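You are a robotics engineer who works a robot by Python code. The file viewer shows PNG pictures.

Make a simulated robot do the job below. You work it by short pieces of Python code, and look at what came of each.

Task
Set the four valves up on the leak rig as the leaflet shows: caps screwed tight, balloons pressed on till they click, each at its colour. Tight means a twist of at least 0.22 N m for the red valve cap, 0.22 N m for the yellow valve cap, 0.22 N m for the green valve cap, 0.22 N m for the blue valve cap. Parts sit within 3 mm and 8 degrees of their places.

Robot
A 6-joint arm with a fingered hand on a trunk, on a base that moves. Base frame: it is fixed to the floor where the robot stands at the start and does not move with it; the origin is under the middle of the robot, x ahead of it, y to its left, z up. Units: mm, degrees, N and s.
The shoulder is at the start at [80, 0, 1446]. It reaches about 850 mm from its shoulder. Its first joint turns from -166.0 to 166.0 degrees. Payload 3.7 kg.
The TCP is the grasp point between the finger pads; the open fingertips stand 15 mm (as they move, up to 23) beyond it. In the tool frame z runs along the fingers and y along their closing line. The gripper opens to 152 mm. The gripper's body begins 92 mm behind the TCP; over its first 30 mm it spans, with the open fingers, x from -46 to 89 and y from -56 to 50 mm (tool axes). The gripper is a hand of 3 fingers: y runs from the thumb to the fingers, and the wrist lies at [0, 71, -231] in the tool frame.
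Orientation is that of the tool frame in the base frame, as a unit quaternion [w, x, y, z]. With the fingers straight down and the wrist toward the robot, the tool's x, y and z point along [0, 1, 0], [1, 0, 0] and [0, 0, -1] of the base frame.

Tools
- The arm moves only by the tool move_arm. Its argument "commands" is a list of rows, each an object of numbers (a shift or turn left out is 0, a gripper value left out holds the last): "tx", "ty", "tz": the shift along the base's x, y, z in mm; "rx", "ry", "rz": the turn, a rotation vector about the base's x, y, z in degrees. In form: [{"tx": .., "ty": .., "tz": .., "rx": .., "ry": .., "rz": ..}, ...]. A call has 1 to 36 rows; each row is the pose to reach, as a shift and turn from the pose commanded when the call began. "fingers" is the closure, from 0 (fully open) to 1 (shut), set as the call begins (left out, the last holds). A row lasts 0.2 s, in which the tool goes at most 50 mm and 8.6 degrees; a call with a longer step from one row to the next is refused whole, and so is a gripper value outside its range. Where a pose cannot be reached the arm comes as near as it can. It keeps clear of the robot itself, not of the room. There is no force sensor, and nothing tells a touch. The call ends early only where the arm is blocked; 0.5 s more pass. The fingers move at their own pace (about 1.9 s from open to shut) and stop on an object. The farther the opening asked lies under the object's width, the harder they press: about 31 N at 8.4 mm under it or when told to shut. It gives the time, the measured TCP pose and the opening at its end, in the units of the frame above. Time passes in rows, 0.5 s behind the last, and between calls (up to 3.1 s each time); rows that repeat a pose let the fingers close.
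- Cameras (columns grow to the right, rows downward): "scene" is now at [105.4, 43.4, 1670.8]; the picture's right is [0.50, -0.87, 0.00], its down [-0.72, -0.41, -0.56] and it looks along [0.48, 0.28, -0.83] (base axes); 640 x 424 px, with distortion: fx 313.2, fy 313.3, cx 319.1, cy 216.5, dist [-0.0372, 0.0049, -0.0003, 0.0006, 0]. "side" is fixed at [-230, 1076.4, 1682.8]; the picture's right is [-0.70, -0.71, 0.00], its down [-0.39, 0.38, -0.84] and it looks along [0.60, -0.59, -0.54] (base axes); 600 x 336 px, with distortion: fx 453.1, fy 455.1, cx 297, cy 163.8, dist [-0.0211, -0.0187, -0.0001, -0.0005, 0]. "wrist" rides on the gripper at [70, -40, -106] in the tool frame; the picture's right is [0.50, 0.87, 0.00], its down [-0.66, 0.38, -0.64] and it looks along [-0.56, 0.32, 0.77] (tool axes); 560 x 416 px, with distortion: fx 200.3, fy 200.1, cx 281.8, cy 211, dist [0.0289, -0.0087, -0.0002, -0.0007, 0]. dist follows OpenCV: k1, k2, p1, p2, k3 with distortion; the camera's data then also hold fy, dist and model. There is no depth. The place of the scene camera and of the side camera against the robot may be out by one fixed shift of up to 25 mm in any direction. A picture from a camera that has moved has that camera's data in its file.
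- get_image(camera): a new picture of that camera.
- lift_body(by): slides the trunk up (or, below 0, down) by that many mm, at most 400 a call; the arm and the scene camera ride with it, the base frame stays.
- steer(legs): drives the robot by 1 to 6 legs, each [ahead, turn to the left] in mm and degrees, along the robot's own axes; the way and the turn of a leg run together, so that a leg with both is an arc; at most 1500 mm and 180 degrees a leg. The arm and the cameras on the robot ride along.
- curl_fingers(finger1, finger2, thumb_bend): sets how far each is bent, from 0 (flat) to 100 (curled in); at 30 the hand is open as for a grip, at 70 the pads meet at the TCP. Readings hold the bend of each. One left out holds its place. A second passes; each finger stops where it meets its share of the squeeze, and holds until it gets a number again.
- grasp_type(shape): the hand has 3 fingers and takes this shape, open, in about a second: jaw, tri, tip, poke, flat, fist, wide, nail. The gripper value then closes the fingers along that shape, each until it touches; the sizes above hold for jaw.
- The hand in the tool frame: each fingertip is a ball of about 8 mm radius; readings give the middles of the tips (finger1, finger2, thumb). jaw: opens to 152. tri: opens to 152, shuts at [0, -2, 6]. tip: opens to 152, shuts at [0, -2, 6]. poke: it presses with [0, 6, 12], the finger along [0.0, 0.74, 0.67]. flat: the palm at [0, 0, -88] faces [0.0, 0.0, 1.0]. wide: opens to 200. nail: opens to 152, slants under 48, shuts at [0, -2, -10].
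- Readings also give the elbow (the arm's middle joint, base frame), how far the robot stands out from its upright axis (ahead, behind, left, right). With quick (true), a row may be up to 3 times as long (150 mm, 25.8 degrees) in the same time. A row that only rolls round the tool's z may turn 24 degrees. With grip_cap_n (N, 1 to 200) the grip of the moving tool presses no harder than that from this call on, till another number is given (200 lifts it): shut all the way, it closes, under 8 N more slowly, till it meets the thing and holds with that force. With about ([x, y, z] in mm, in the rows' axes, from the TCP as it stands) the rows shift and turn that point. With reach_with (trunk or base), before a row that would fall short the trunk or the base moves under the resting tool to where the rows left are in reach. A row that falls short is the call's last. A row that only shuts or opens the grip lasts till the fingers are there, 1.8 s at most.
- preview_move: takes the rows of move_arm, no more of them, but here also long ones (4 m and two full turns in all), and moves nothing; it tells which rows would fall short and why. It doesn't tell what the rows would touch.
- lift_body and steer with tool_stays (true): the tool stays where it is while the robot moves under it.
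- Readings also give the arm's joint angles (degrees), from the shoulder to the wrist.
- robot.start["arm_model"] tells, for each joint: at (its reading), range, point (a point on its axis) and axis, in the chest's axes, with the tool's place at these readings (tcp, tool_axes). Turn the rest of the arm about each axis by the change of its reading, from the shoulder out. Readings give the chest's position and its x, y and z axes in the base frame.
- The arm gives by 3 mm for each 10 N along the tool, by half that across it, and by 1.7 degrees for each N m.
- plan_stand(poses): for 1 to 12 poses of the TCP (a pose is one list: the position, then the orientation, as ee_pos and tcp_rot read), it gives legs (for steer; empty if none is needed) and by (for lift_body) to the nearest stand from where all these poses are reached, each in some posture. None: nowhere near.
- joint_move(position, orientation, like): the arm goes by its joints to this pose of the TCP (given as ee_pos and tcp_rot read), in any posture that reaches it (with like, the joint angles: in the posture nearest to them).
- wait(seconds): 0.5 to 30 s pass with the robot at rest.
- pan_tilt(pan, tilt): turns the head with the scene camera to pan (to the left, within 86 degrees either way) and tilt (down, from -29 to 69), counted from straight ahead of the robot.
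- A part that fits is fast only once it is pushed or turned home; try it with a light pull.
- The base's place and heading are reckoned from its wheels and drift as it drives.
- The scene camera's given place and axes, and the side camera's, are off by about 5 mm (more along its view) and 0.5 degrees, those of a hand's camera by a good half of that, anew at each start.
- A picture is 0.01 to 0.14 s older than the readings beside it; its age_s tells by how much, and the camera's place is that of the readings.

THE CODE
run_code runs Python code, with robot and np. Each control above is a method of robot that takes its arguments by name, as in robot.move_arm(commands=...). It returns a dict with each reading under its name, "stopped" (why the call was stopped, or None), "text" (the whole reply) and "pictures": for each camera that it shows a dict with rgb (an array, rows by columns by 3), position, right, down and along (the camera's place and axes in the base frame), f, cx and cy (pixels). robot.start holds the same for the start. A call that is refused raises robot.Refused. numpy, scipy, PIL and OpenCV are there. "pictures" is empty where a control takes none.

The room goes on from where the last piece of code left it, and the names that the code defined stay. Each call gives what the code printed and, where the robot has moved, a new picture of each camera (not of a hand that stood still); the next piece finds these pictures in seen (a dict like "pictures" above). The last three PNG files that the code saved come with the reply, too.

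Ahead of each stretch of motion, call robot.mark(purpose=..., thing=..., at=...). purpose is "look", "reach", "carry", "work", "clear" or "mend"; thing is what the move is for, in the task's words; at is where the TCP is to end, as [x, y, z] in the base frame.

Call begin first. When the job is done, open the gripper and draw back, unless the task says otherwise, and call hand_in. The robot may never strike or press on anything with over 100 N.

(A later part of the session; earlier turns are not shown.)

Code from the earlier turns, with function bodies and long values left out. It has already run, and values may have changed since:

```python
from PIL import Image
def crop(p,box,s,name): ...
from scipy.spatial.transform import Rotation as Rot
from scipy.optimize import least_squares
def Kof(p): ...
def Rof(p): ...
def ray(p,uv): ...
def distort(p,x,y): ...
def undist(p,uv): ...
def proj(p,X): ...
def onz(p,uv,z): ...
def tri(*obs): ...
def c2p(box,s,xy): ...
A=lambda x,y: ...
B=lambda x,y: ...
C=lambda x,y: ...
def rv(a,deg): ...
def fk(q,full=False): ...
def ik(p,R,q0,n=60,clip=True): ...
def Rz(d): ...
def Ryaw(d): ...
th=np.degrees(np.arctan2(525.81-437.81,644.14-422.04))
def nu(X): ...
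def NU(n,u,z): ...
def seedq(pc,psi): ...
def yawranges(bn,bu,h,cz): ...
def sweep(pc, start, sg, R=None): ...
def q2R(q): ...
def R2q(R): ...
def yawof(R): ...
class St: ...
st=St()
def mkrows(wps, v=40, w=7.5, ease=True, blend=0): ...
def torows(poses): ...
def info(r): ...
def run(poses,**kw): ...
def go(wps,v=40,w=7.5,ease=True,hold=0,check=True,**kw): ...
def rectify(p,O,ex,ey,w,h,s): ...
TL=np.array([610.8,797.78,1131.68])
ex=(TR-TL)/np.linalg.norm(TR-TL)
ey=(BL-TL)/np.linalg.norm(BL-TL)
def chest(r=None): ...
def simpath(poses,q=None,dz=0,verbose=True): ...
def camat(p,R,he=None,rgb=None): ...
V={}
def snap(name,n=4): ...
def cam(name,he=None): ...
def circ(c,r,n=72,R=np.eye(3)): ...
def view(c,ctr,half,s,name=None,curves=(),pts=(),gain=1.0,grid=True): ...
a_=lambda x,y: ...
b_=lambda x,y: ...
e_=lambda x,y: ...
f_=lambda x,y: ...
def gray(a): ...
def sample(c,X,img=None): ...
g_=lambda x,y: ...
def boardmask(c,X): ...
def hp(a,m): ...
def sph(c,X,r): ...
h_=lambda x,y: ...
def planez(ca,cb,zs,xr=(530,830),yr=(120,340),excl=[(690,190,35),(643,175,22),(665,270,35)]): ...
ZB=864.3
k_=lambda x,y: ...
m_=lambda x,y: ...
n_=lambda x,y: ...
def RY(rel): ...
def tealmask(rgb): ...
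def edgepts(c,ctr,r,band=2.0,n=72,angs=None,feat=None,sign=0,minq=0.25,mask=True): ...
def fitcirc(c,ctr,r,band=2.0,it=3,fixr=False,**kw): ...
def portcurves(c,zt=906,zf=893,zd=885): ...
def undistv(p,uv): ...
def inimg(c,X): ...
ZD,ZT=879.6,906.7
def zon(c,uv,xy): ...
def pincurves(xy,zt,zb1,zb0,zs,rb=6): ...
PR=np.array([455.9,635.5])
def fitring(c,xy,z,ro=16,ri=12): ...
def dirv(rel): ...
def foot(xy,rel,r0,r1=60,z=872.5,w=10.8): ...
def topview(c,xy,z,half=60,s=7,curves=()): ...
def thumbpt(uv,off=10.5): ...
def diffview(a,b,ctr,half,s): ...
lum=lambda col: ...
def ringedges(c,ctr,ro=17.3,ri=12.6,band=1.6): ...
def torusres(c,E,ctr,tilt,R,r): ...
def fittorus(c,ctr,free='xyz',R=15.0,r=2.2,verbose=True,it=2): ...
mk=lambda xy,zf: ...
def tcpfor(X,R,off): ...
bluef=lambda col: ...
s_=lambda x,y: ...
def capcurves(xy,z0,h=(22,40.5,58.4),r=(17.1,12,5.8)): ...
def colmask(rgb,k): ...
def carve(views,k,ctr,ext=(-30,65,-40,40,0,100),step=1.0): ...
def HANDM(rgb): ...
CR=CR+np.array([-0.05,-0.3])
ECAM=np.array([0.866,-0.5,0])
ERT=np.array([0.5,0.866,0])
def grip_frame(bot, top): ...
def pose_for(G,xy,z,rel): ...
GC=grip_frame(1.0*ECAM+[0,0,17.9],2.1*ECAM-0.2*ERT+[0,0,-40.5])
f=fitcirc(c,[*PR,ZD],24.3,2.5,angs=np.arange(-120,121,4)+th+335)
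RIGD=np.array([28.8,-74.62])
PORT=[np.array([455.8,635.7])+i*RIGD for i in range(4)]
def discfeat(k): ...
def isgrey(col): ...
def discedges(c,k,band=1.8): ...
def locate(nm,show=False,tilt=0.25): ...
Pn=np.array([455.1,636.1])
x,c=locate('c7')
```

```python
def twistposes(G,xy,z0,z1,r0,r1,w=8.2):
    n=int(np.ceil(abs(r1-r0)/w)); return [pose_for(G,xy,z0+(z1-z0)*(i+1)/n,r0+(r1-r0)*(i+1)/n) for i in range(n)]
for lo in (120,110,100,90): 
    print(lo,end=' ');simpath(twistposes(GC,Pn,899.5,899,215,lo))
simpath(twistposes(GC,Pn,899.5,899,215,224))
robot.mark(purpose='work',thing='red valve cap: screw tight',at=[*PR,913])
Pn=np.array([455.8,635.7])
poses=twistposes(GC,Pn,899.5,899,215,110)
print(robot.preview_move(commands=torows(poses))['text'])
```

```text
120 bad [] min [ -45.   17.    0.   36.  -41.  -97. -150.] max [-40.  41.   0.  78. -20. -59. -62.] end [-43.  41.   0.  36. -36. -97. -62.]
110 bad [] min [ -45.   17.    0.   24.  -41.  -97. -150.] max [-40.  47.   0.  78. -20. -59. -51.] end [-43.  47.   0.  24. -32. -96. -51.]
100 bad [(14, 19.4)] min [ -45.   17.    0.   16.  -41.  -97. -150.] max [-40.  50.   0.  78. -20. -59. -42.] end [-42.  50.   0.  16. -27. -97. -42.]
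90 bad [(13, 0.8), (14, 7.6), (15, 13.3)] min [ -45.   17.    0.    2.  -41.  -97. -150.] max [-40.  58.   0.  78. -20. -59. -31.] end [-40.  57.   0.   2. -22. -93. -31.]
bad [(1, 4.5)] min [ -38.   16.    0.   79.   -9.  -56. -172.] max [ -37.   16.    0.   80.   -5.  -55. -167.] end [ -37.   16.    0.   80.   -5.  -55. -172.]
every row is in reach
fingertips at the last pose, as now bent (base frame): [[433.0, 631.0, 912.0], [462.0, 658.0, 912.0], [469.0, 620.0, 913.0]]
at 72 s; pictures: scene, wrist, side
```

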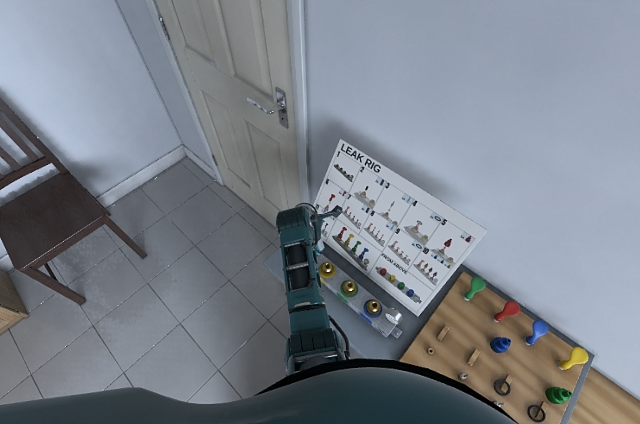

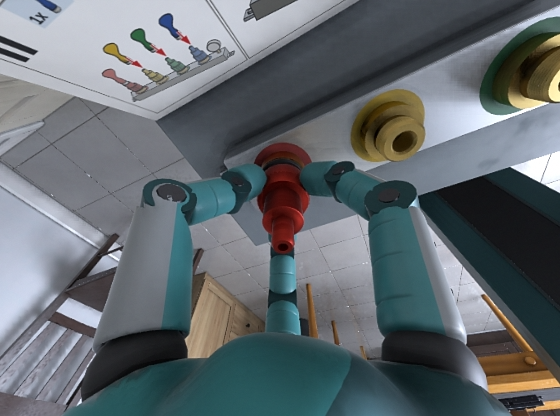

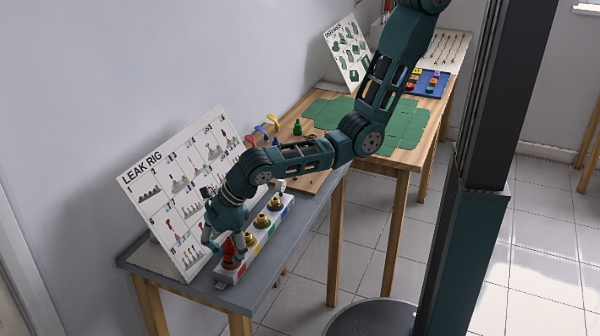

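```python
r=run(twistposes(GC,Pn,899.5,899,215,115)); snap('c8'); x,c=locate('c8'); print(r['fingertips'])
view(c,(282,200),(50,65),8,'a.png',gain=1.5,curves=capcurves(PORT[0],899+x[2],r=(16.6,11.8,5.8))+[circ([*PORT[0],ZD],24.3)])
```

```text
t 75.0 stopped None ee [453.1, 633.3, 921.8] cmd [456.  637.  916.9] yaw 115.1 open 29.8 bend [63.0, 63.0, 62.0] q [-43.0, 42.8, 0.0, 32.6, -33.9, -98.3, -57.7] chest [227.7, 153.5, 1476.0]
c8 ee-cmd [-2.9 -3.7  4.9] [-0.27  0.22  0.05] cam-cmd [-2.  -3.   4.9] [-0.26  0.24 -0.08] fk-cmd [-1.2 -0.2  3. ] [-0.2   0.26  0.02]
c8 dev [ 0.56 -0.82  2.57] rot [0.03 0.49 0.18] [(0, 46), (1, 120)] res 0.36
[[19.1, 10.8, 6.0], [-20.1, 11.2, 5.1], [-0.4, -21.5, 5.2]]
a.png origin (232, 135) scale 8
at 75 s; pictures: scene, wrist, side, a.png
```

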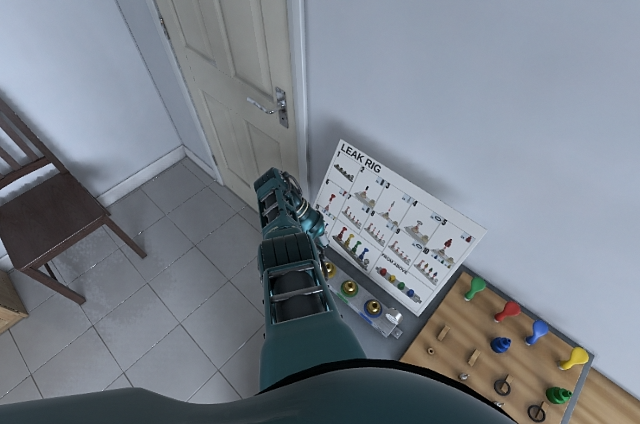

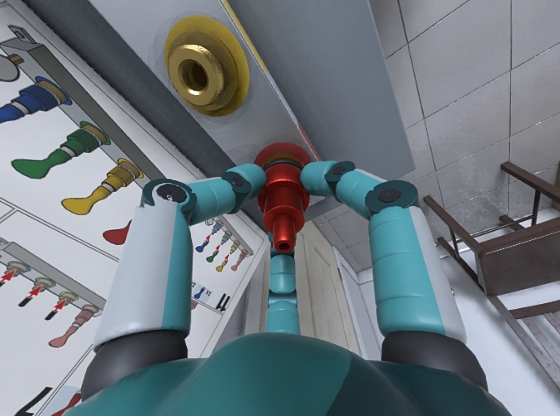

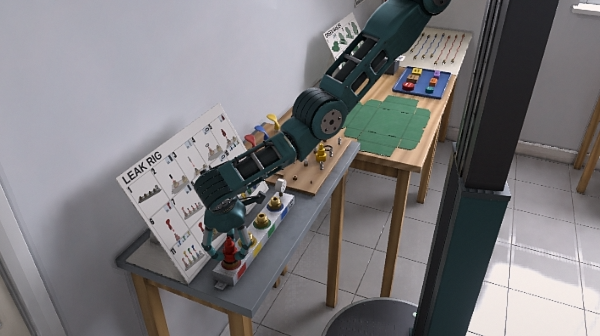

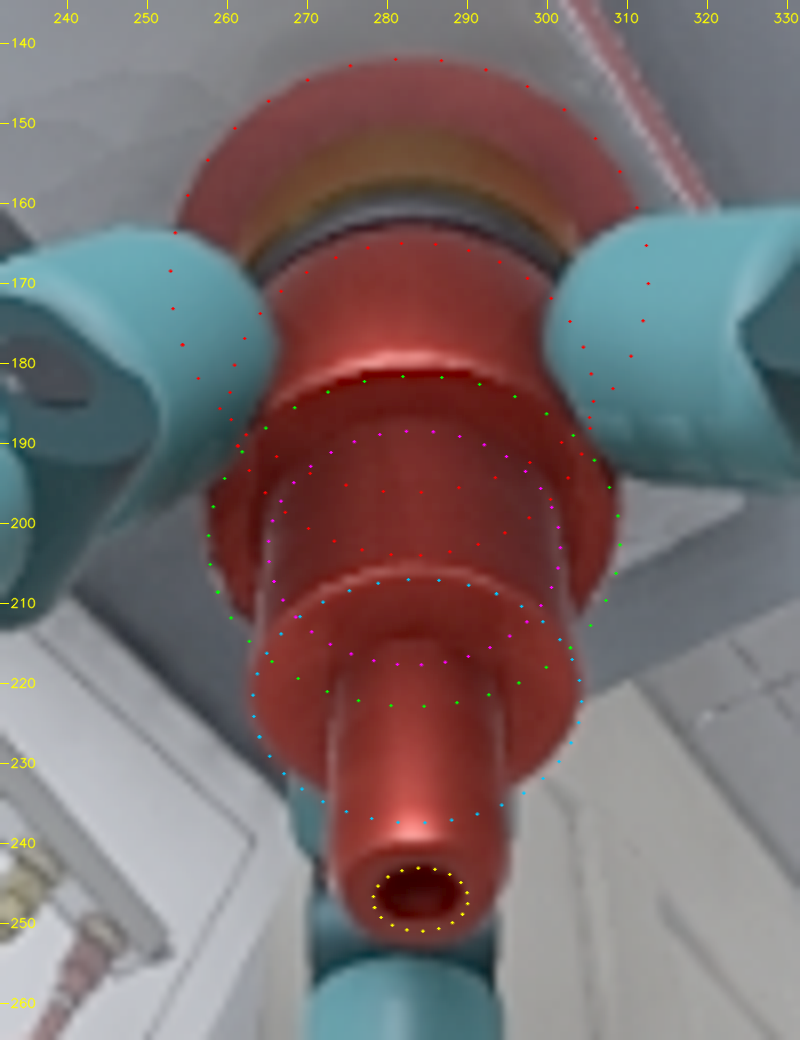

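```python
off=np.array([8,-13,-9])
ims=[rectify(cam(n),TL+off+105*ex+185*ey,ex,ey,75,85,9) for n in ('r8','c8')]
Image.fromarray(np.hstack(ims)).save('a.png')
crop(seen['side'],(210,225,270,285),14,'b.png')
```

```text
at 75 s; pictures: a.png, b.png
```

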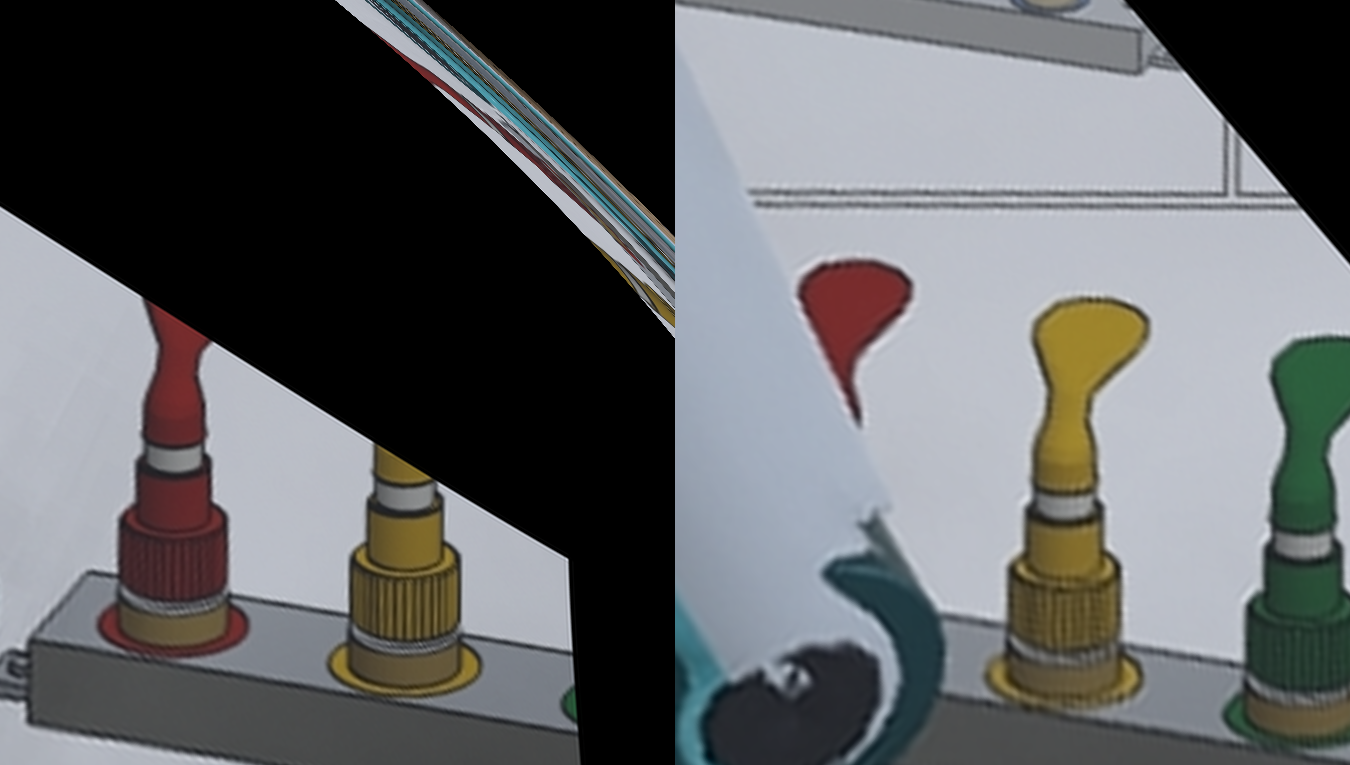

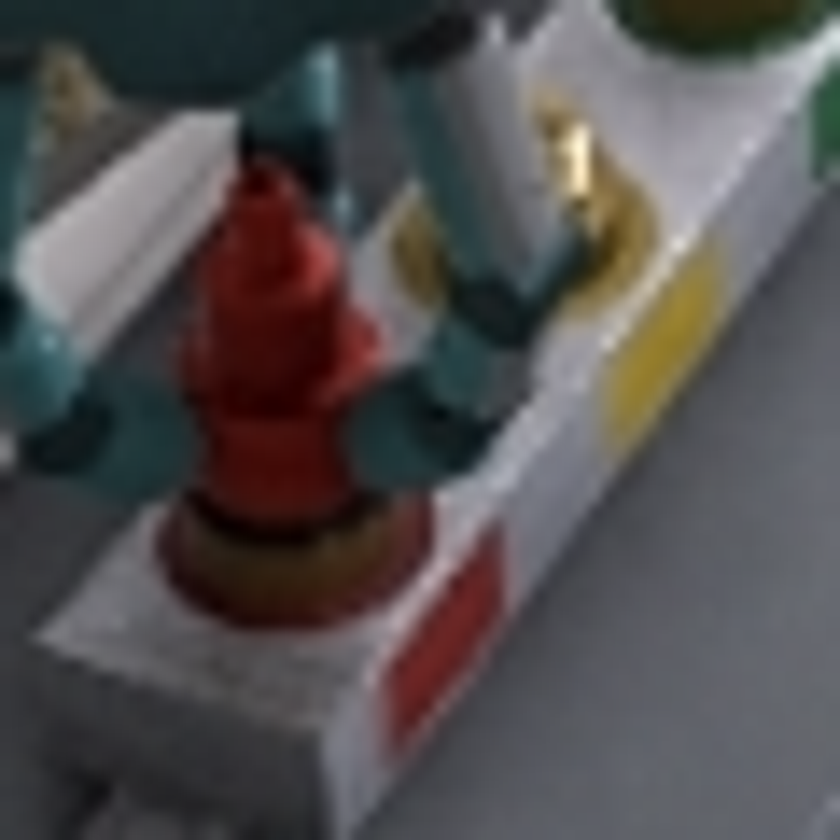

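```python
def nozzle(c,xy,z):
    lumr=lambda col:np.log(col.sum(-1)+20)
    X0=np.array([*xy,z]);best=None
    f=fitcirc(c,X0,2.7,1.5,feat=lumr,sign=1,mask=False,n=48)
    uv=proj(c,f[0]);return uv,f[1]
def capz(nm,k,zguess):
    x,c=locate(nm)
    uv,rr=nozzle(c,PORT[k],zguess+58.4);X,miss=zon(c,uv,PORT[k])
    print('  nozzle px',uv.round(1),'r',rr,'cap bottom z %.2f'%(X[2]-58.4),'miss',miss); return X[2]-58.4
for nm in ('c6','c7','c8'): capz(nm,0,901.3)
G0=grip_frame(1.1*ECAM+[0,0,17.9],1.1*ECAM+[0,0,-40.5])
def regrip(xy,z,r0,r1,cap=15,opn=0.715):
    p=np.array([*xy,z+17.9]);n=int(np.ceil(abs(r1-r0)/21))
    poses=[(p,RY(r0))]*2+[(p,RY(r0+(r1-r0)*(i+1)/n)) for i in range(n)]+[pose_for(G0,xy,z,r1)]
    run(poses,fingers=opn)
    return run([(st.p,st.R)],fingers=1.0,grip_cap_n=cap)
r=regrip(Pn,901,115,215); snap('c9'); z=capz('c9',0,901)
r=run(twistposes(G0,Pn,899.8,899,215,115)); snap('c10'); z=capz('c10',0,900.5)
```

```text
c6 dev [ 0.89 -0.41  0.33] rot [-0.21 -0.13 -0.08] [(0, 48), (1, 100), (2, 45)] res 0.32
  nozzle px [282.1 245.4] r 2.56 cap bottom z 901.30 miss 0.02
c7 dev [ 1.5  -0.15  4.33] rot [-0.08 -0.11 -0.06] [(0, 46), (1, 100), (2, 47)] res 0.27
  nozzle px [282.5 246.9] r 2.58 cap bottom z 901.18 miss 0.07
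c8 dev [ 0.56 -0.82  2.57] rot [0.03 0.49 0.18] [(0, 46), (1, 120)] res 0.36
  nozzle px [283.9 246.3] r 2.61 cap bottom z 901.08 miss 0.1
t 76.9 stopped None ee [453.9, 634.5, 921.0] cmd [454.7 635.8 918.9] yaw -145.1 open 44.5 bend [58.0, 59.0, 58.0] q [-38.0, 16.7, 0.0, 79.1, -12.1, -57.3, -161.2] chest [227.4, 153.4, 1477.0]
t 78.3 stopped None ee [453.0, 635.1, 921.0] cmd [454.7 635.8 918.9] yaw -145.3 open 32.1 bend [63.0, 63.0, 62.0] q [-38.0, 16.6, 0.0, 79.1, -12.3, -57.4, -160.9] chest [227.1, 153.8, 1476.9]
c9 ee-cmd [-1.7 -0.7  2.1] [ 0.11 -0.03 -0.33] cam-cmd [-1.8 -1.  -0.3] [ 0.1  -0.13 -0.42] fk-cmd [-0.4  0.2  1.5] [-0.   -0.1  -0.31]
c9 dev [-0.22 -0.13 -0.53] rot [-0.1  -0.03 -0.14] [(0, 48), (1, 99), (2, 42)] res 0.34
  nozzle px [282.5 248.2] r 2.59 cap bottom z 901.10 miss 0.15
t 81.3 stopped None ee [453.3, 634.5, 919.6] cmd [456.1 636.8 916.9] yaw 115.2 open 32.5 bend [63.0, 63.0, 62.0] q [-43.0, 40.3, 0.0, 37.6, -34.1, -99.1, -58.3] chest [227.9, 154.1, 1475.8]
c10 ee-cmd [-2.8 -2.3  2.7] [ 0.15 -0.06  0.16] cam-cmd [-2.8 -3.5  0.5] [ 0.04 -0.04  0.05] fk-cmd [-0.8  0.1  1.6] [ 0.15 -0.1   0.09]
c10 dev [0.5  0.22 0.24] rot [0.03 0.49 0.43] [(0, 47), (1, 120)] res 0.38
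  nozzle px [282.9 249.7] r 2.6 cap bottom z 900.92 miss 0.51
at 81 s; pictures: scene, wrist, side
```

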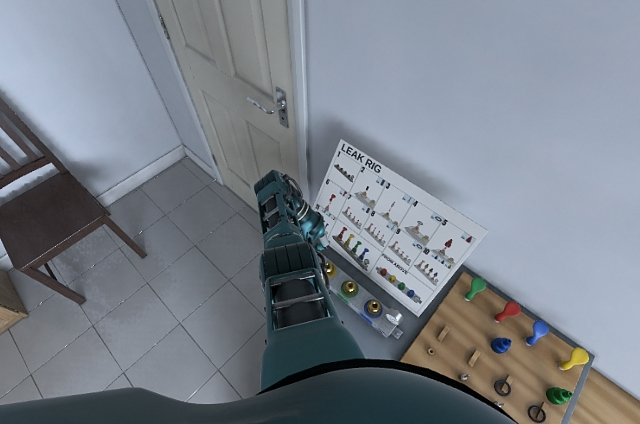

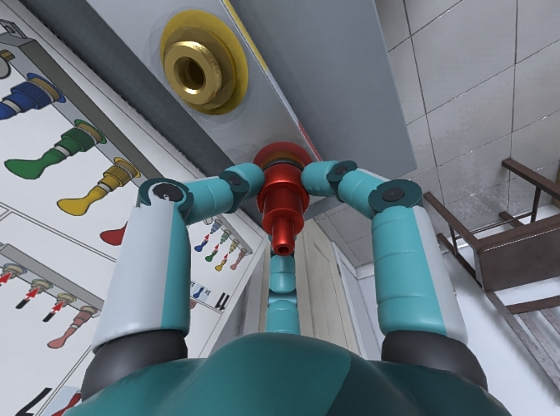

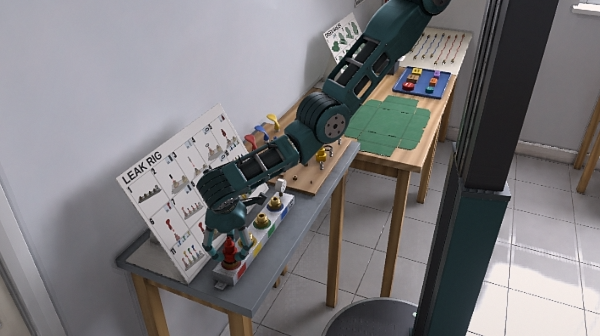

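```python
def regrip(xy,z,r0,r1,cap=15,opn=0.715):
    p=np.array([*xy,z+17.9]);n=int(np.ceil(abs(r1-r0)/21))
    poses=[(p,RY(r0))]*2+[(p,RY(r0+(r1-r0)*(i+1)/n)) for i in range(n)]+[pose_for(G0,xy,z,r1)]
    run(poses,fingers=opn)
    return run([(st.p,st.R)]*2,fingers=1.0,grip_cap_n=cap)
r=regrip(Pn,901,115,215,cap=20); snap('c11'); z=capz('c11',0,901); print(r['fingertips'])
r=run(twistposes(G0,Pn,898.5,897.5,215,115)); snap('c12'); z=capz('c12',0,900.5); print(r['fingertips'])
Image.fromarray(np.hstack([view(n,(282,200),(40,60),7,gain=1.5) for n in ('c10','c12')])).save('a.png')
```

```text
t 83.3 stopped None ee [453.2, 634.4, 919.5] cmd [454.7 635.8 918.9] yaw -145.3 open 44.2 bend [59.0, 59.0, 58.0] q [-38.0, 16.7, 0.0, 79.0, -12.3, -57.4, -161.1] chest [227.7, 155.3, 1475.3]
t 85.2 stopped None ee [452.5, 634.6, 919.7] cmd [454.7 635.8 918.9] yaw -145.2 open 33.0 bend [63.0, 63.0, 61.0] q [-38.0, 16.6, 0.0, 79.1, -12.2, -57.4, -161.2] chest [228.0, 155.1, 1475.3]
c11 ee-cmd [-2.2 -1.2  0.8] [-0.25 -0.04 -0.22] cam-cmd [-2.5 -1.3  0.1] [-0.23 -0.23 -0.14] fk-cmd [-0.4  0.1 -0.1] [-0.08 -0.17 -0.07]
c11 dev [-0.14 -1.22 -1.25] rot [-0.27 -0.09  0.1 ] [(0, 47), (1, 99), (2, 41)] res 0.35
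  nozzle px [280.7 249. ] r 2.54 cap bottom z 900.78 miss 0.19
[[18.8, 10.9, 4.6], [-19.9, 11.7, 4.7], [0.9, -23.1, 4.9]]
t 88.2 stopped None ee [452.4, 634.6, 917.3] cmd [456.1 636.8 915.4] yaw 115.2 open 32.8 bend [63.0, 63.0, 61.0] q [-43.2, 40.4, 0.0, 37.1, -34.1, -98.8, -58.1] chest [226.7, 153.6, 1475.8]
c12 ee-cmd [-3.7 -2.2  1.9] [ 0.14 -0.32  0.16] cam-cmd [-3.3 -1.7  2.7] [ 0.09 -0.18  0.15] fk-cmd [-2.3  0.2  1.8] [ 0.11 -0.12  0.3 ]
c12 dev [-0.04  0.32  1.17] rot [0.04 0.54 0.45] [(0, 46), (1, 120)] res 0.35
  nozzle px [281.5 250.2] r 2.63 cap bottom z 900.65 miss 0.71
[[18.8, 10.9, 4.6], [-19.1, 11.4, 5.0], [-0.1, -22.7, 5.3]]
at 88 s; pictures: scene, wrist, side, a.png
```

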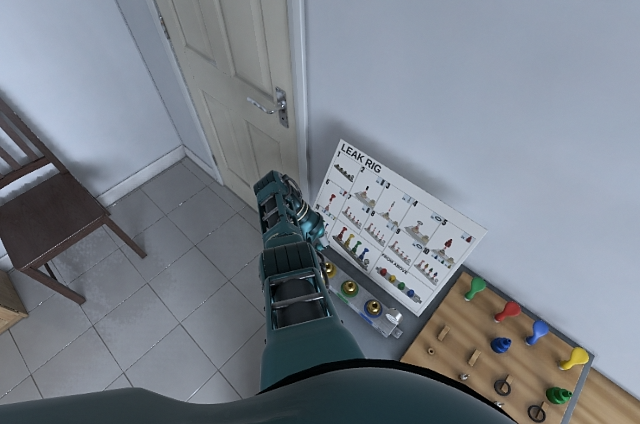

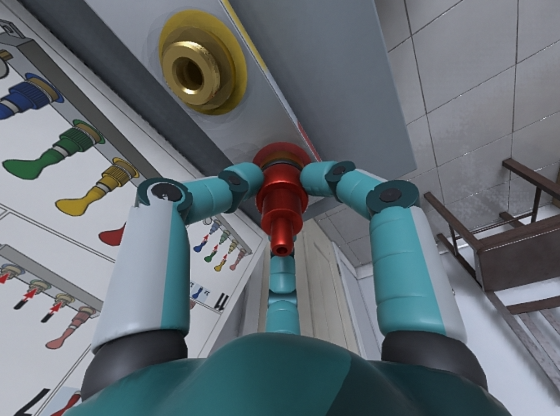

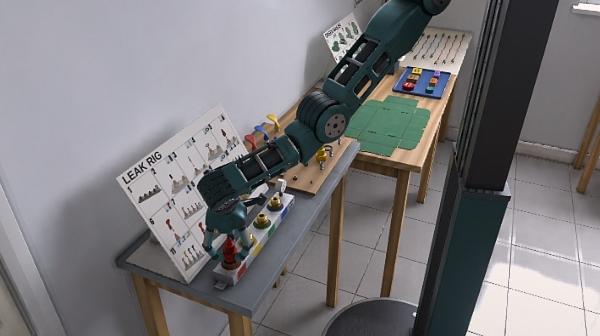

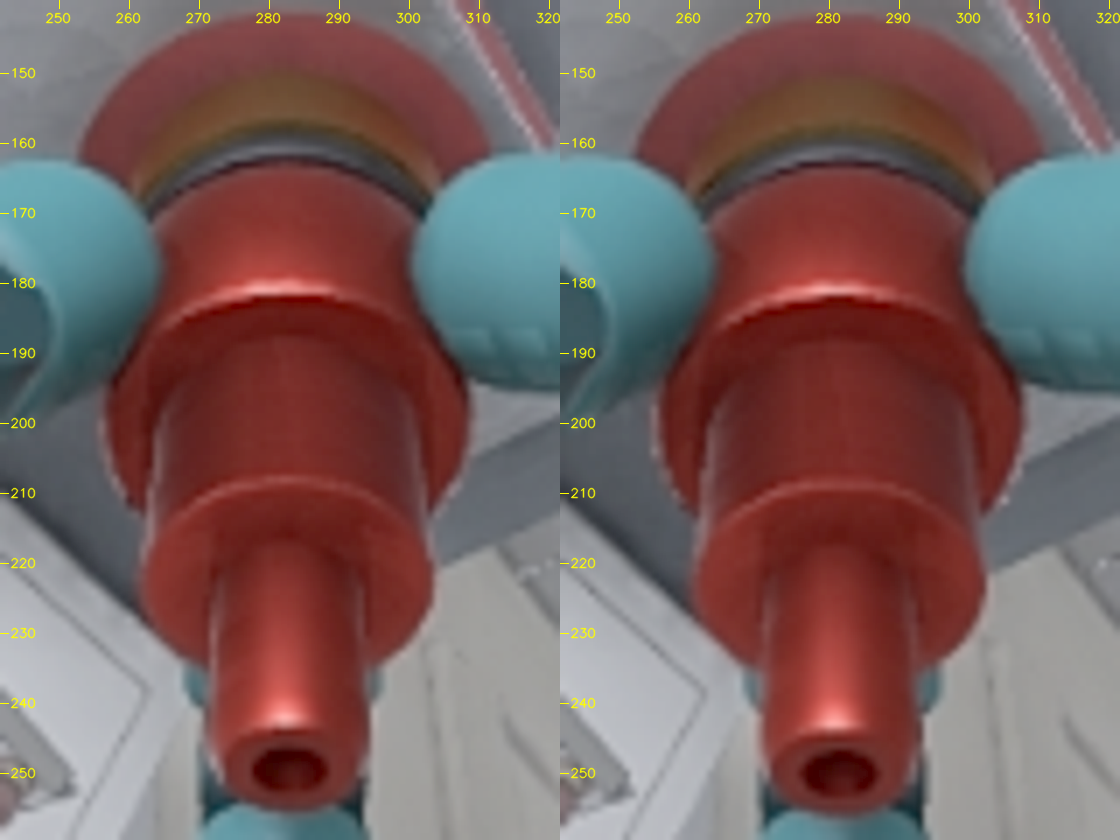

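```python
from scipy.ndimage import gaussian_filter1d
def rimz(nm,k=0,zg=901):
    x,c=locate(nm); d=c['position'][:2]-PORT[k]; a0=np.degrees(np.arctan2(d[1],d[0]))
    angs=a0+np.arange(-24,25,2)
    out={}
    for key,z,rr,ft,sg in [('disc',ZD,24.35,None,0),('ring',893.3,17.45,lum,1),('cap',zg,17.2,lambda col:col[...,0]/(col.sum(-1)+10)*100,-1)]:
        E=edgepts(c,[*PORT[k],z],rr,1.6,angs=angs,feat=ft,sign=sg,mask=False,minq=0)
        out[key]=round(float(np.mean(np.hypot(*(E[:,:2]-PORT[k]).T))),2)
    print('   ',out)
for nm in ('c6','c7','c8','c9','c10','c11','c12'): rimz(nm)
c=cam('c2');d=c['position'][:2]-CR;a0=np.degrees(np.arctan2(d[1],d[0]))
E=edgepts(c,[*CR,ZB],17.2,1.6,angs=a0+np.arange(-24,25,2),feat=lambda col:col[...,0]/(col.sum(-1)+10)*100,sign=-1,mask=False);print('on board',np.hypot(*(E[:,:2]-CR).T).mean())
x,c=locate('r7')
a=view(c,(285,215),(30,50),9,gain=1.5,curves=[circ([*PORT[0],916.7],5.5),circ([*PORT[0],926.7],5.5),circ([*PORT[0],949.7],1.6),circ([*PORT[0],ZT],7)])
Image.fromarray(a).save('a.png')
cc=cam('c1');b4=onz(cc,(519,62),ZB);print(b4,nu(b4))
view('c1',(525,110),(35,70),7,'b.png',gain=1.3)
```

```text
c6 dev [ 0.89 -0.41  0.33] rot [-0.21 -0.13 -0.08] [(0, 48), (1, 100), (2, 45)] res 0.32
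    {'disc': 24.35, 'ring': 18.37, 'cap': 18.24}
c7 dev [ 1.5  -0.15  4.33] rot [-0.08 -0.11 -0.06] [(0, 46), (1, 100), (2, 47)] res 0.27
    {'disc': 24.35, 'ring': 17.85, 'cap': 18.24}
c8 dev [ 0.56 -0.82  2.57] rot [0.03 0.49 0.18] [(0, 46), (1, 120)] res 0.36
    {'disc': 24.38, 'ring': 18.59, 'cap': 18.26}
c9 dev [-0.22 -0.13 -0.53] rot [-0.1  -0.03 -0.14] [(0, 48), (1, 99), (2, 42)] res 0.34
    {'disc': 24.35, 'ring': 18.19, 'cap': 18.32}
c10 dev [0.5  0.22 0.24] rot [0.03 0.49 0.43] [(0, 47), (1, 120)] res 0.38
    {'disc': 24.33, 'ring': 18.59, 'cap': 18.33}
c11 dev [-0.14 -1.22 -1.25] rot [-0.27 -0.09  0.1 ] [(0, 47), (1, 99), (2, 41)] res 0.35
    {'disc': 24.35, 'ring': 18.13, 'cap': 18.32}
c12 dev [-0.04  0.32  1.17] rot [0.04 0.54 0.45] [(0, 46), (1, 120)] res 0.35
    {'disc': 24.35, 'ring': 18.53, 'cap': 18.35}
on board 17.083999999999993
r7 dev [ 0.27  0.91 -0.91] rot [0.35 0.04 0.23] [(0, 52), (1, 78)] res 0.37
[628.234  75.697 864.3  ] [ 611.943 -161.04   864.3  ]
b.png origin (490, 40) scale 7
at 88 s; pictures: a.png, b.png
```

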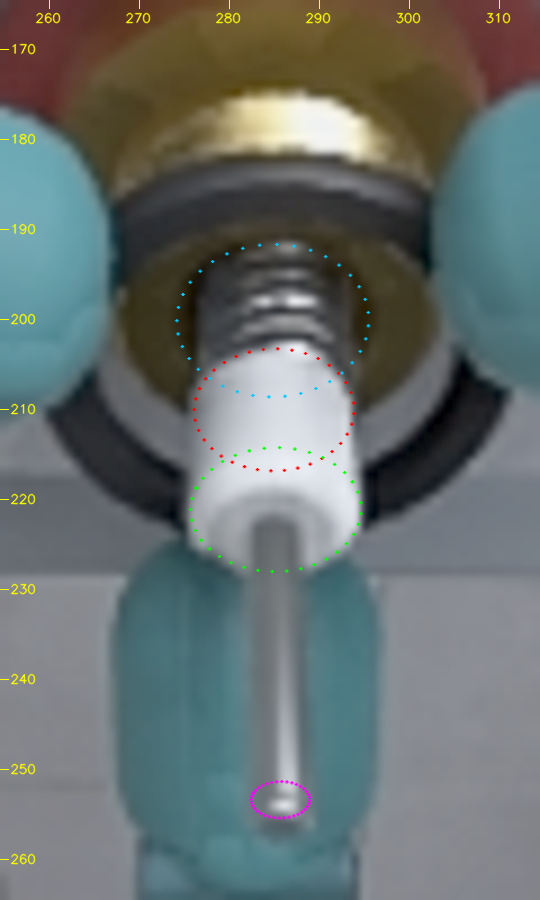

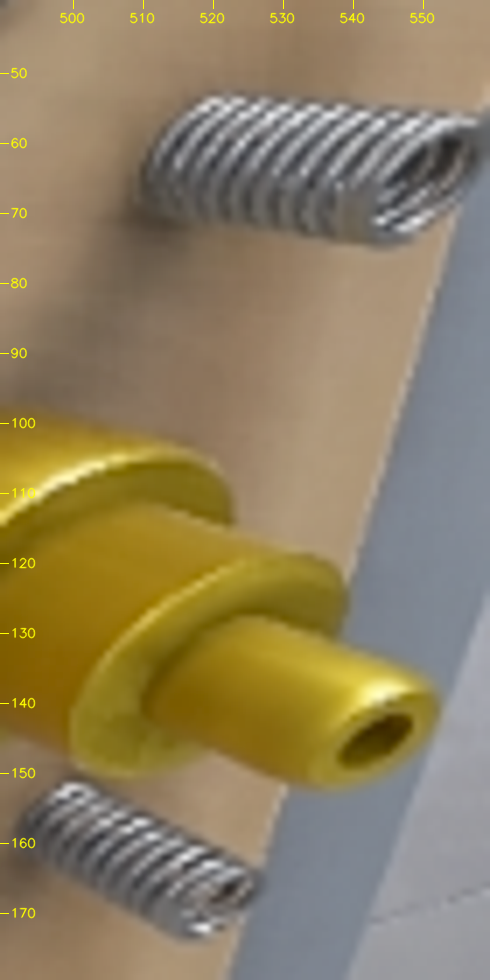

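```python
def windback(xy,z,r0,r1,opn=0.715):
    p=np.array([*xy,z+17.9]);n=int(np.ceil(abs(r1-r0)/21))
    poses=[(p,RY(r0))]*2+[(p,RY(r0+(r1-r0)*(i+1)/n)) for i in range(n)]+[pose_for(G0,xy,z,r1)]
    return run(poses,fingers=opn)
r=windback(Pn,901,115,215); snap('c13'); z=capz('c13',0,901); rimz('c13'); x,c=locate('c13')
view(c,(282,200),(45,62),9,'a.png',gain=1.5,curves=capcurves(PORT[0],901,r=(17.1,12,5.8))+[circ([*PORT[0],ZD],24.3),circ([*PORT[0],893.3],17.3)])
crop(seen['side'],(210,225,270,285),14,'b.png')
```

```text
t 90.9 stopped None ee [453.0, 635.6, 920.7] cmd [454.7 635.8 918.9] yaw -145.2 open 41.3 bend [59.0, 59.0, 59.0] q [-38.0, 16.8, 0.0, 78.8, -12.2, -57.3, -161.1] chest [227.4, 153.9, 1475.4]
c13 ee-cmd [-1.7 -0.2  1.8] [-0.11  0.03 -0.22] cam-cmd [-1.9  0.8  0.3] [-0.14 -0.12 -0.16] fk-cmd [-0.2  1.2 -0. ] [-0.04 -0.12 -0.12]
c13 dev [ 0.09  0.05 -0.93] rot [-0.23 -0.06  0.03] [(0, 56), (1, 90), (2, 41)] res 0.32
  nozzle px [283.1 247.9] r 2.58 cap bottom z 900.30 miss 0.17
c13 dev [ 0.09  0.05 -0.93] rot [-0.23 -0.06  0.03] [(0, 56), (1, 90), (2, 41)] res 0.32
    {'disc': 24.33, 'ring': 17.5, 'cap': 17.87}
c13 dev [ 0.09  0.05 -0.93] rot [-0.23 -0.06  0.03] [(0, 56), (1, 90), (2, 41)] res 0.32
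a.png origin (237, 138) scale 9
at 91 s; pictures: scene, wrist, side, a.png, b.png
```

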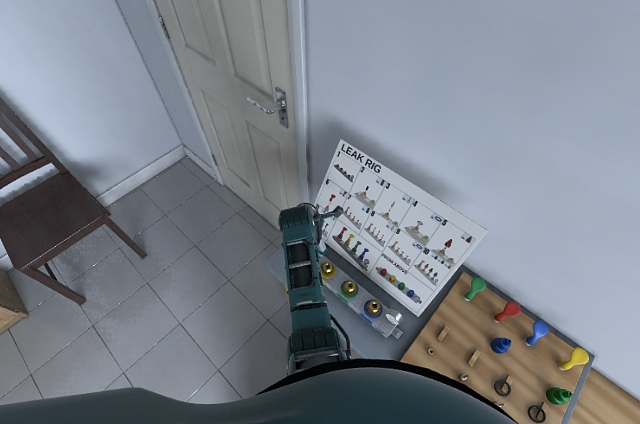

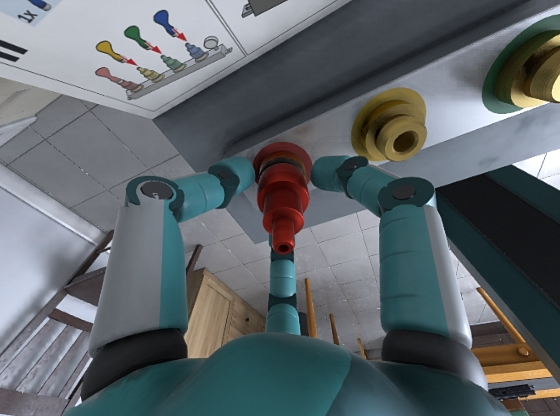

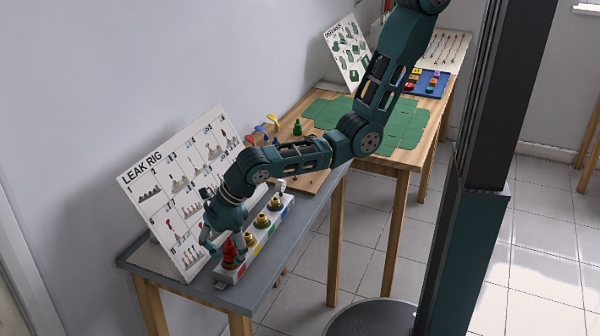

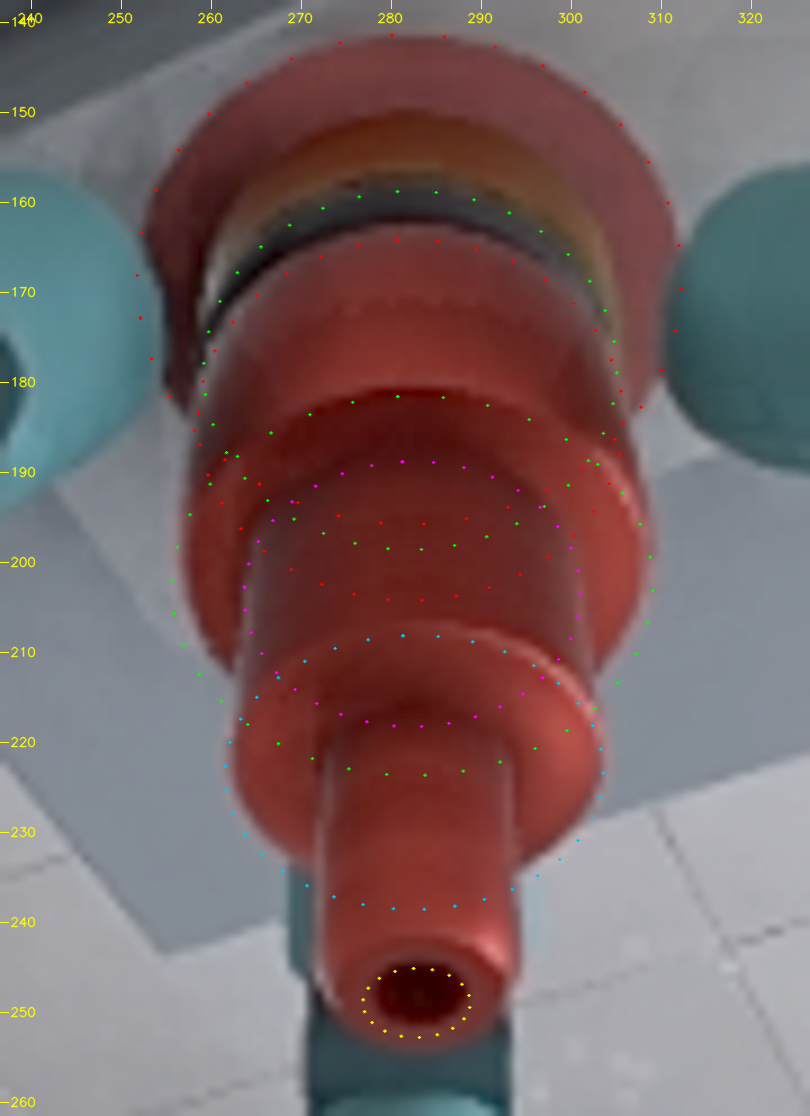

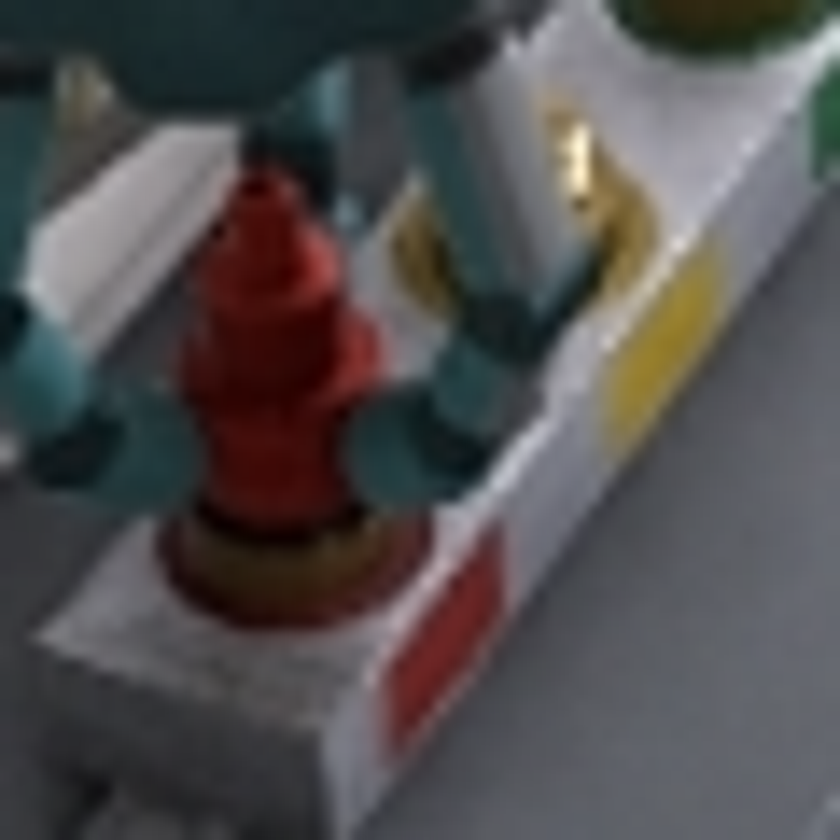

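```python
r=run([(st.p,st.R)]*2,fingers=1.0,grip_cap_n=20)
r=run(twistposes(G0,Pn,899,898,215,115)); snap('c14'); z=capz('c14',0,900.5); rimz('c14'); print(r['fingertips'])
```

```text
t 92.1 stopped None ee [454.0, 635.0, 919.6] cmd [454.7 635.8 918.9] yaw -145.2 open 29.3 bend [63.0, 62.0, 62.0] q [-38.0, 16.6, 0.0, 78.9, -12.2, -57.4, -161.1] chest [228.1, 154.2, 1476.1]
t 95.3 stopped None ee [451.8, 633.6, 918.2] cmd [456.1 636.8 915.9] yaw 114.9 open 29.4 bend [63.0, 63.0, 62.0] q [-42.9, 40.4, 0.0, 37.1, -33.9, -98.9, -58.2] chest [226.0, 154.7, 1475.6]
c14 ee-cmd [-4.3 -3.2  2.3] [ 0.05 -0.11 -0.1 ] cam-cmd [-2.6 -3.7  2. ] [-0.17  0.04 -0.2 ] fk-cmd [-1. -1.  1.] [ 0.02  0.12 -0.02]
c14 dev [ 0.42 -0.84  0.66] rot [0.01 0.97 0.16] [(0, 44), (1, 120)] res 0.38
  nozzle px [283.  250.8] r 2.62 cap bottom z 900.27 miss 0.97
c14 dev [ 0.42 -0.84  0.66] rot [0.01 0.97 0.16] [(0, 44), (1, 120)] res 0.38
    {'disc': 24.37, 'ring': 18.56, 'cap': 18.32}
[[18.1, 11.0, 6.1], [-20.2, 10.8, 5.9], [-1.0, -22.4, 7.2]]
at 95 s; pictures: scene, wrist, side
```

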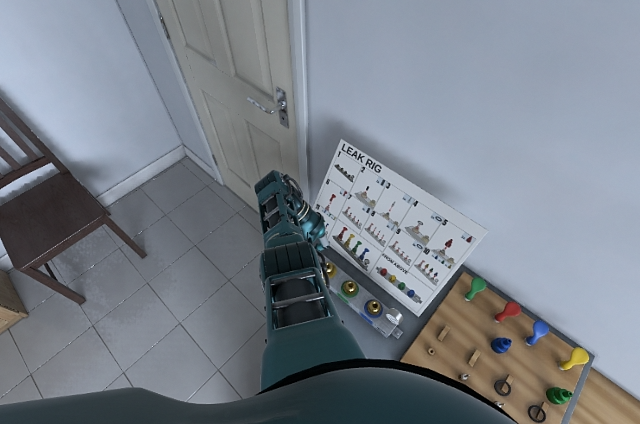

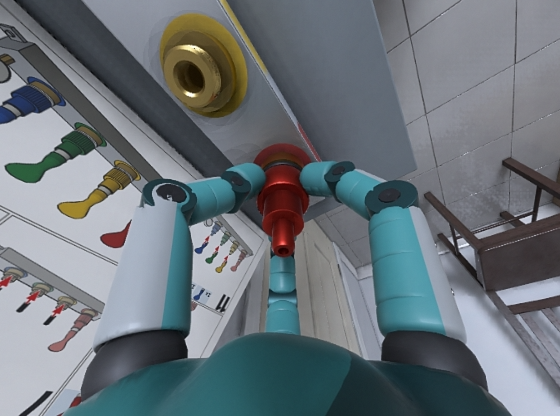

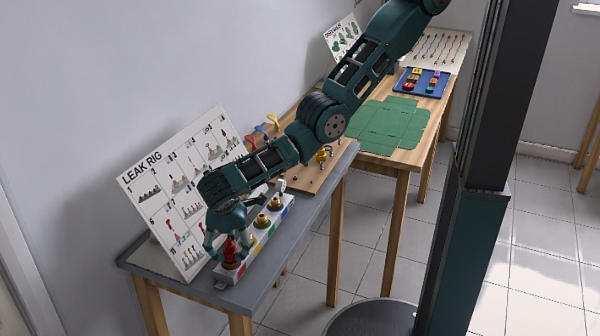

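```python
robot.mark(purpose='work',thing='red valve cap: light pull to check',at=[*PR,922])
r=go([pose_for(G0,Pn,904,115)],v=3); snap('c15'); z=capz('c15',0,901); rimz('c15'); print(r['fingertips'])
Image.fromarray(np.hstack([view(n,(282,200),(40,62),7,gain=1.5) for n in ('c14','c15')])).save('a.png')
```

```text
t 96.3 stopped None ee [454.0, 633.9, 919.1] cmd [456.1 636.8 921.9] yaw 114.8 open 28.9 bend [63.0, 62.0, 62.0] q [-43.0, 39.9, 0.0, 38.4, -33.9, -99.8, -58.6] chest [226.5, 155.4, 1476.1]
c15 ee-cmd [-2.1 -2.9 -2.8] [-0.15  0.06 -0.2 ] cam-cmd [-3.3 -2.2 -3.6] [-0.1   0.17 -0.25] fk-cmd [-2.3 -2.3 -3.1] [-0.14  0.18 -0.1 ]
c15 dev [ 0.1  -0.98 -4.41] rot [0.02 0.61 0.02] [(0, 45), (1, 120)] res 0.35
  nozzle px [283.  249.2] r 2.61 cap bottom z 899.96 miss 0.4
c15 dev [ 0.1  -0.98 -4.41] rot [0.02 0.61 0.02] [(0, 45), (1, 120)] res 0.35
    {'disc': 24.41, 'ring': 18.59, 'cap': 18.35}
[[18.1, 11.0, 6.1], [-20.2, 10.8, 5.9], [-1.0, -22.4, 7.2]]
at 96 s; pictures: scene, wrist, side, a.png
```

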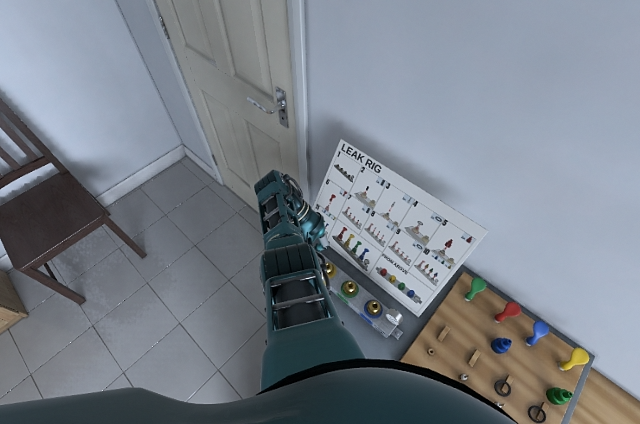

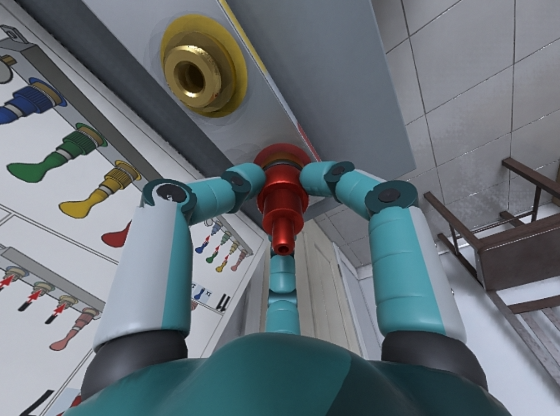

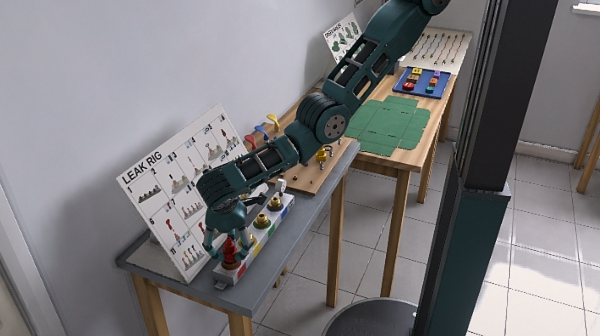

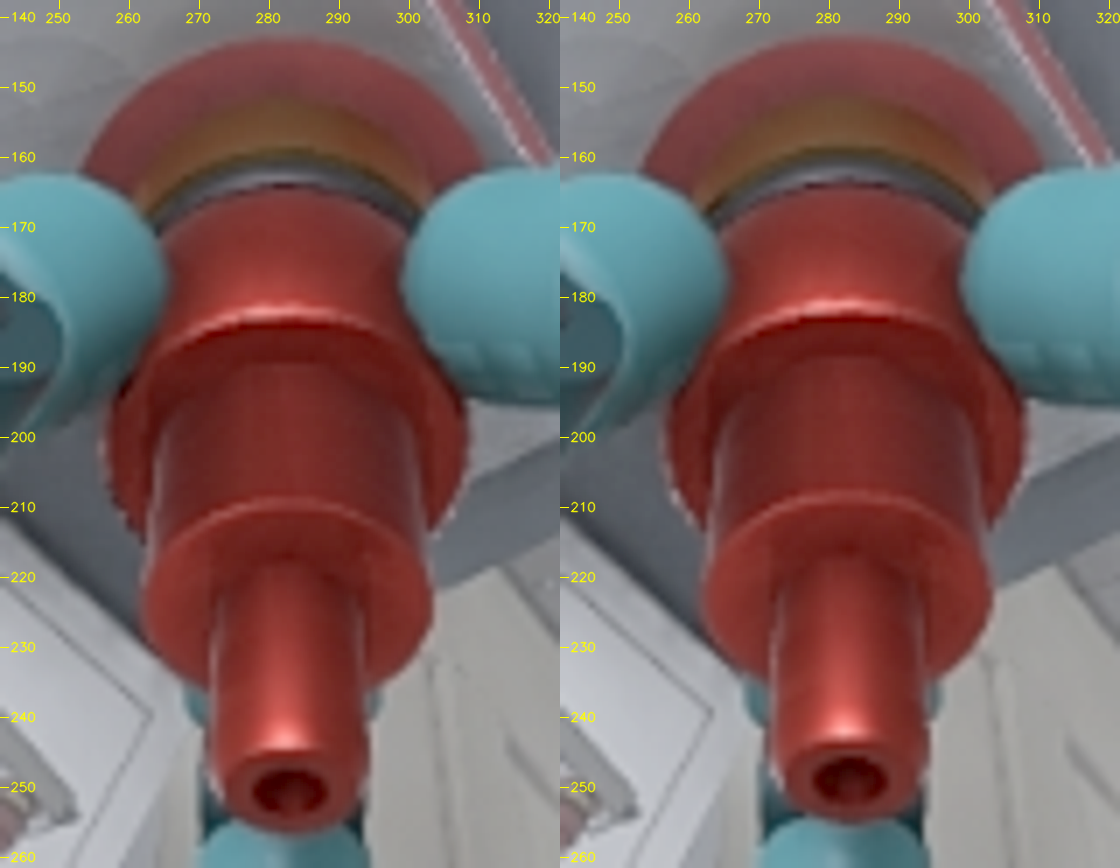

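```python
robot.mark(purpose='work',thing='red valve cap: screw tight',at=[*PR,916])
def yawdev(nm):
    v=V[nm];f=lambda R:np.degrees(Rot.from_matrix(R@v['R'].T).as_rotvec())[2]
    return round(float((f(v['Re'])+f(v['Rg']))/2),2)
def stroke(k,xy,z,hi,lo,nm,cap=20,dz=-0.3):
    windback(xy,z,st.rel,hi)
    run([(st.p,st.R)]*2,fingers=1.0,grip_cap_n=cap)
    run(twistposes(G0,xy,z-0.6,z-0.6+dz,hi,lo)); st.rel=lo
    snap(nm); zz=capz(nm,k,z); print('YAWDEV',yawdev(nm),'cap z',round(zz,2)); return zz
st.rel=115
z=stroke(0,Pn,900,215,115,'c16')
if yawdev('c16')<0.5: z=stroke(0,Pn,899.8,215,115,'c17')
Image.fromarray(np.hstack([view(n,(282,200),(40,62),7,gain=1.5) for n in ('c8',list(V)[-1])])).save('a.png')
```

```text
t 98.3 stopped None ee [454.5, 635.0, 918.6] cmd [454.7 635.8 917.9] yaw -145.1 open 42.8 bend [59.0, 59.0, 59.0] q [-37.7, 16.6, 0.0, 78.9, -11.6, -57.0, -161.5] chest [227.8, 154.1, 1477.4]
t 99.5 stopped None ee [455.0, 635.2, 917.1] cmd [454.7 635.8 917.9] yaw -145.2 open 30.3 bend [63.0, 62.0, 62.0] q [-37.8, 16.6, 0.0, 78.8, -11.7, -57.1, -161.4] chest [227.8, 154.4, 1477.4]
t 102.5 stopped None ee [455.1, 635.4, 916.6] cmd [456.1 636.8 917. ] yaw 114.9 open 29.4 bend [63.0, 63.0, 62.0] q [-43.0, 40.5, 0.0, 36.8, -33.9, -98.9, -58.0] chest [227.3, 154.1, 1477.4]
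c16 ee-cmd [-1.  -1.4 -0.4] [-0.11 -0.05 -0.1 ] cam-cmd [-3.1 -2.4  1.1] [-0.04  0.02 -0.15] fk-cmd [-1.7 -1.2  1.4] [-0.08  0.08 -0.07]
c16 dev [ 0.53  0.02 -0.96] rot [0.04 0.55 0.32] [(0, 45), (1, 120)] res 0.38
  nozzle px [283.4 249.6] r 2.56 cap bottom z 899.60 miss 0.38
YAWDEV -0.12 cap z 899.6
t 104.4 stopped None ee [453.7, 634.4, 919.2] cmd [454.7 635.8 917.7] yaw -145.0 open 42.8 bend [58.0, 59.0, 59.0] q [-38.0, 16.5, 0.0, 79.1, -12.3, -57.0, -161.2] chest [228.0, 153.8, 1477.4]
t 106.2 stopped None ee [452.6, 634.4, 917.8] cmd [454.7 635.8 917.7] yaw -145.2 open 30.5 bend [63.0, 62.0, 62.0] q [-38.0, 16.4, 0.0, 79.0, -12.4, -57.0, -161.1] chest [228.3, 153.8, 1477.4]
t 109.3 stopped None ee [452.7, 634.5, 916.7] cmd [456.1 636.8 916.8] yaw 115.2 open 30.7 bend [63.0, 62.0, 62.0] q [-43.1, 40.0, 0.0, 37.8, -33.9, -99.2, -58.3] chest [227.3, 154.2, 1475.4]
c17 ee-cmd [-3.4 -2.3 -0.1] [0.06 0.15 0.16] cam-cmd [-4.3 -3.4  0.2] [0.03 0.07 0.14] fk-cmd [-2.8 -1.7 -0.5] [0.01 0.12 0.09]
c17 dev [-0.43 -0.8  -0.5 ] rot [0.01 1.23 0.37] [(0, 44), (1, 120)] res 0.37
  nozzle px [281.3 250.1] r 2.61 cap bottom z 899.48 miss 1.19
YAWDEV 0.15 cap z 899.48
at 109 s; pictures: scene, wrist, side, a.png
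```

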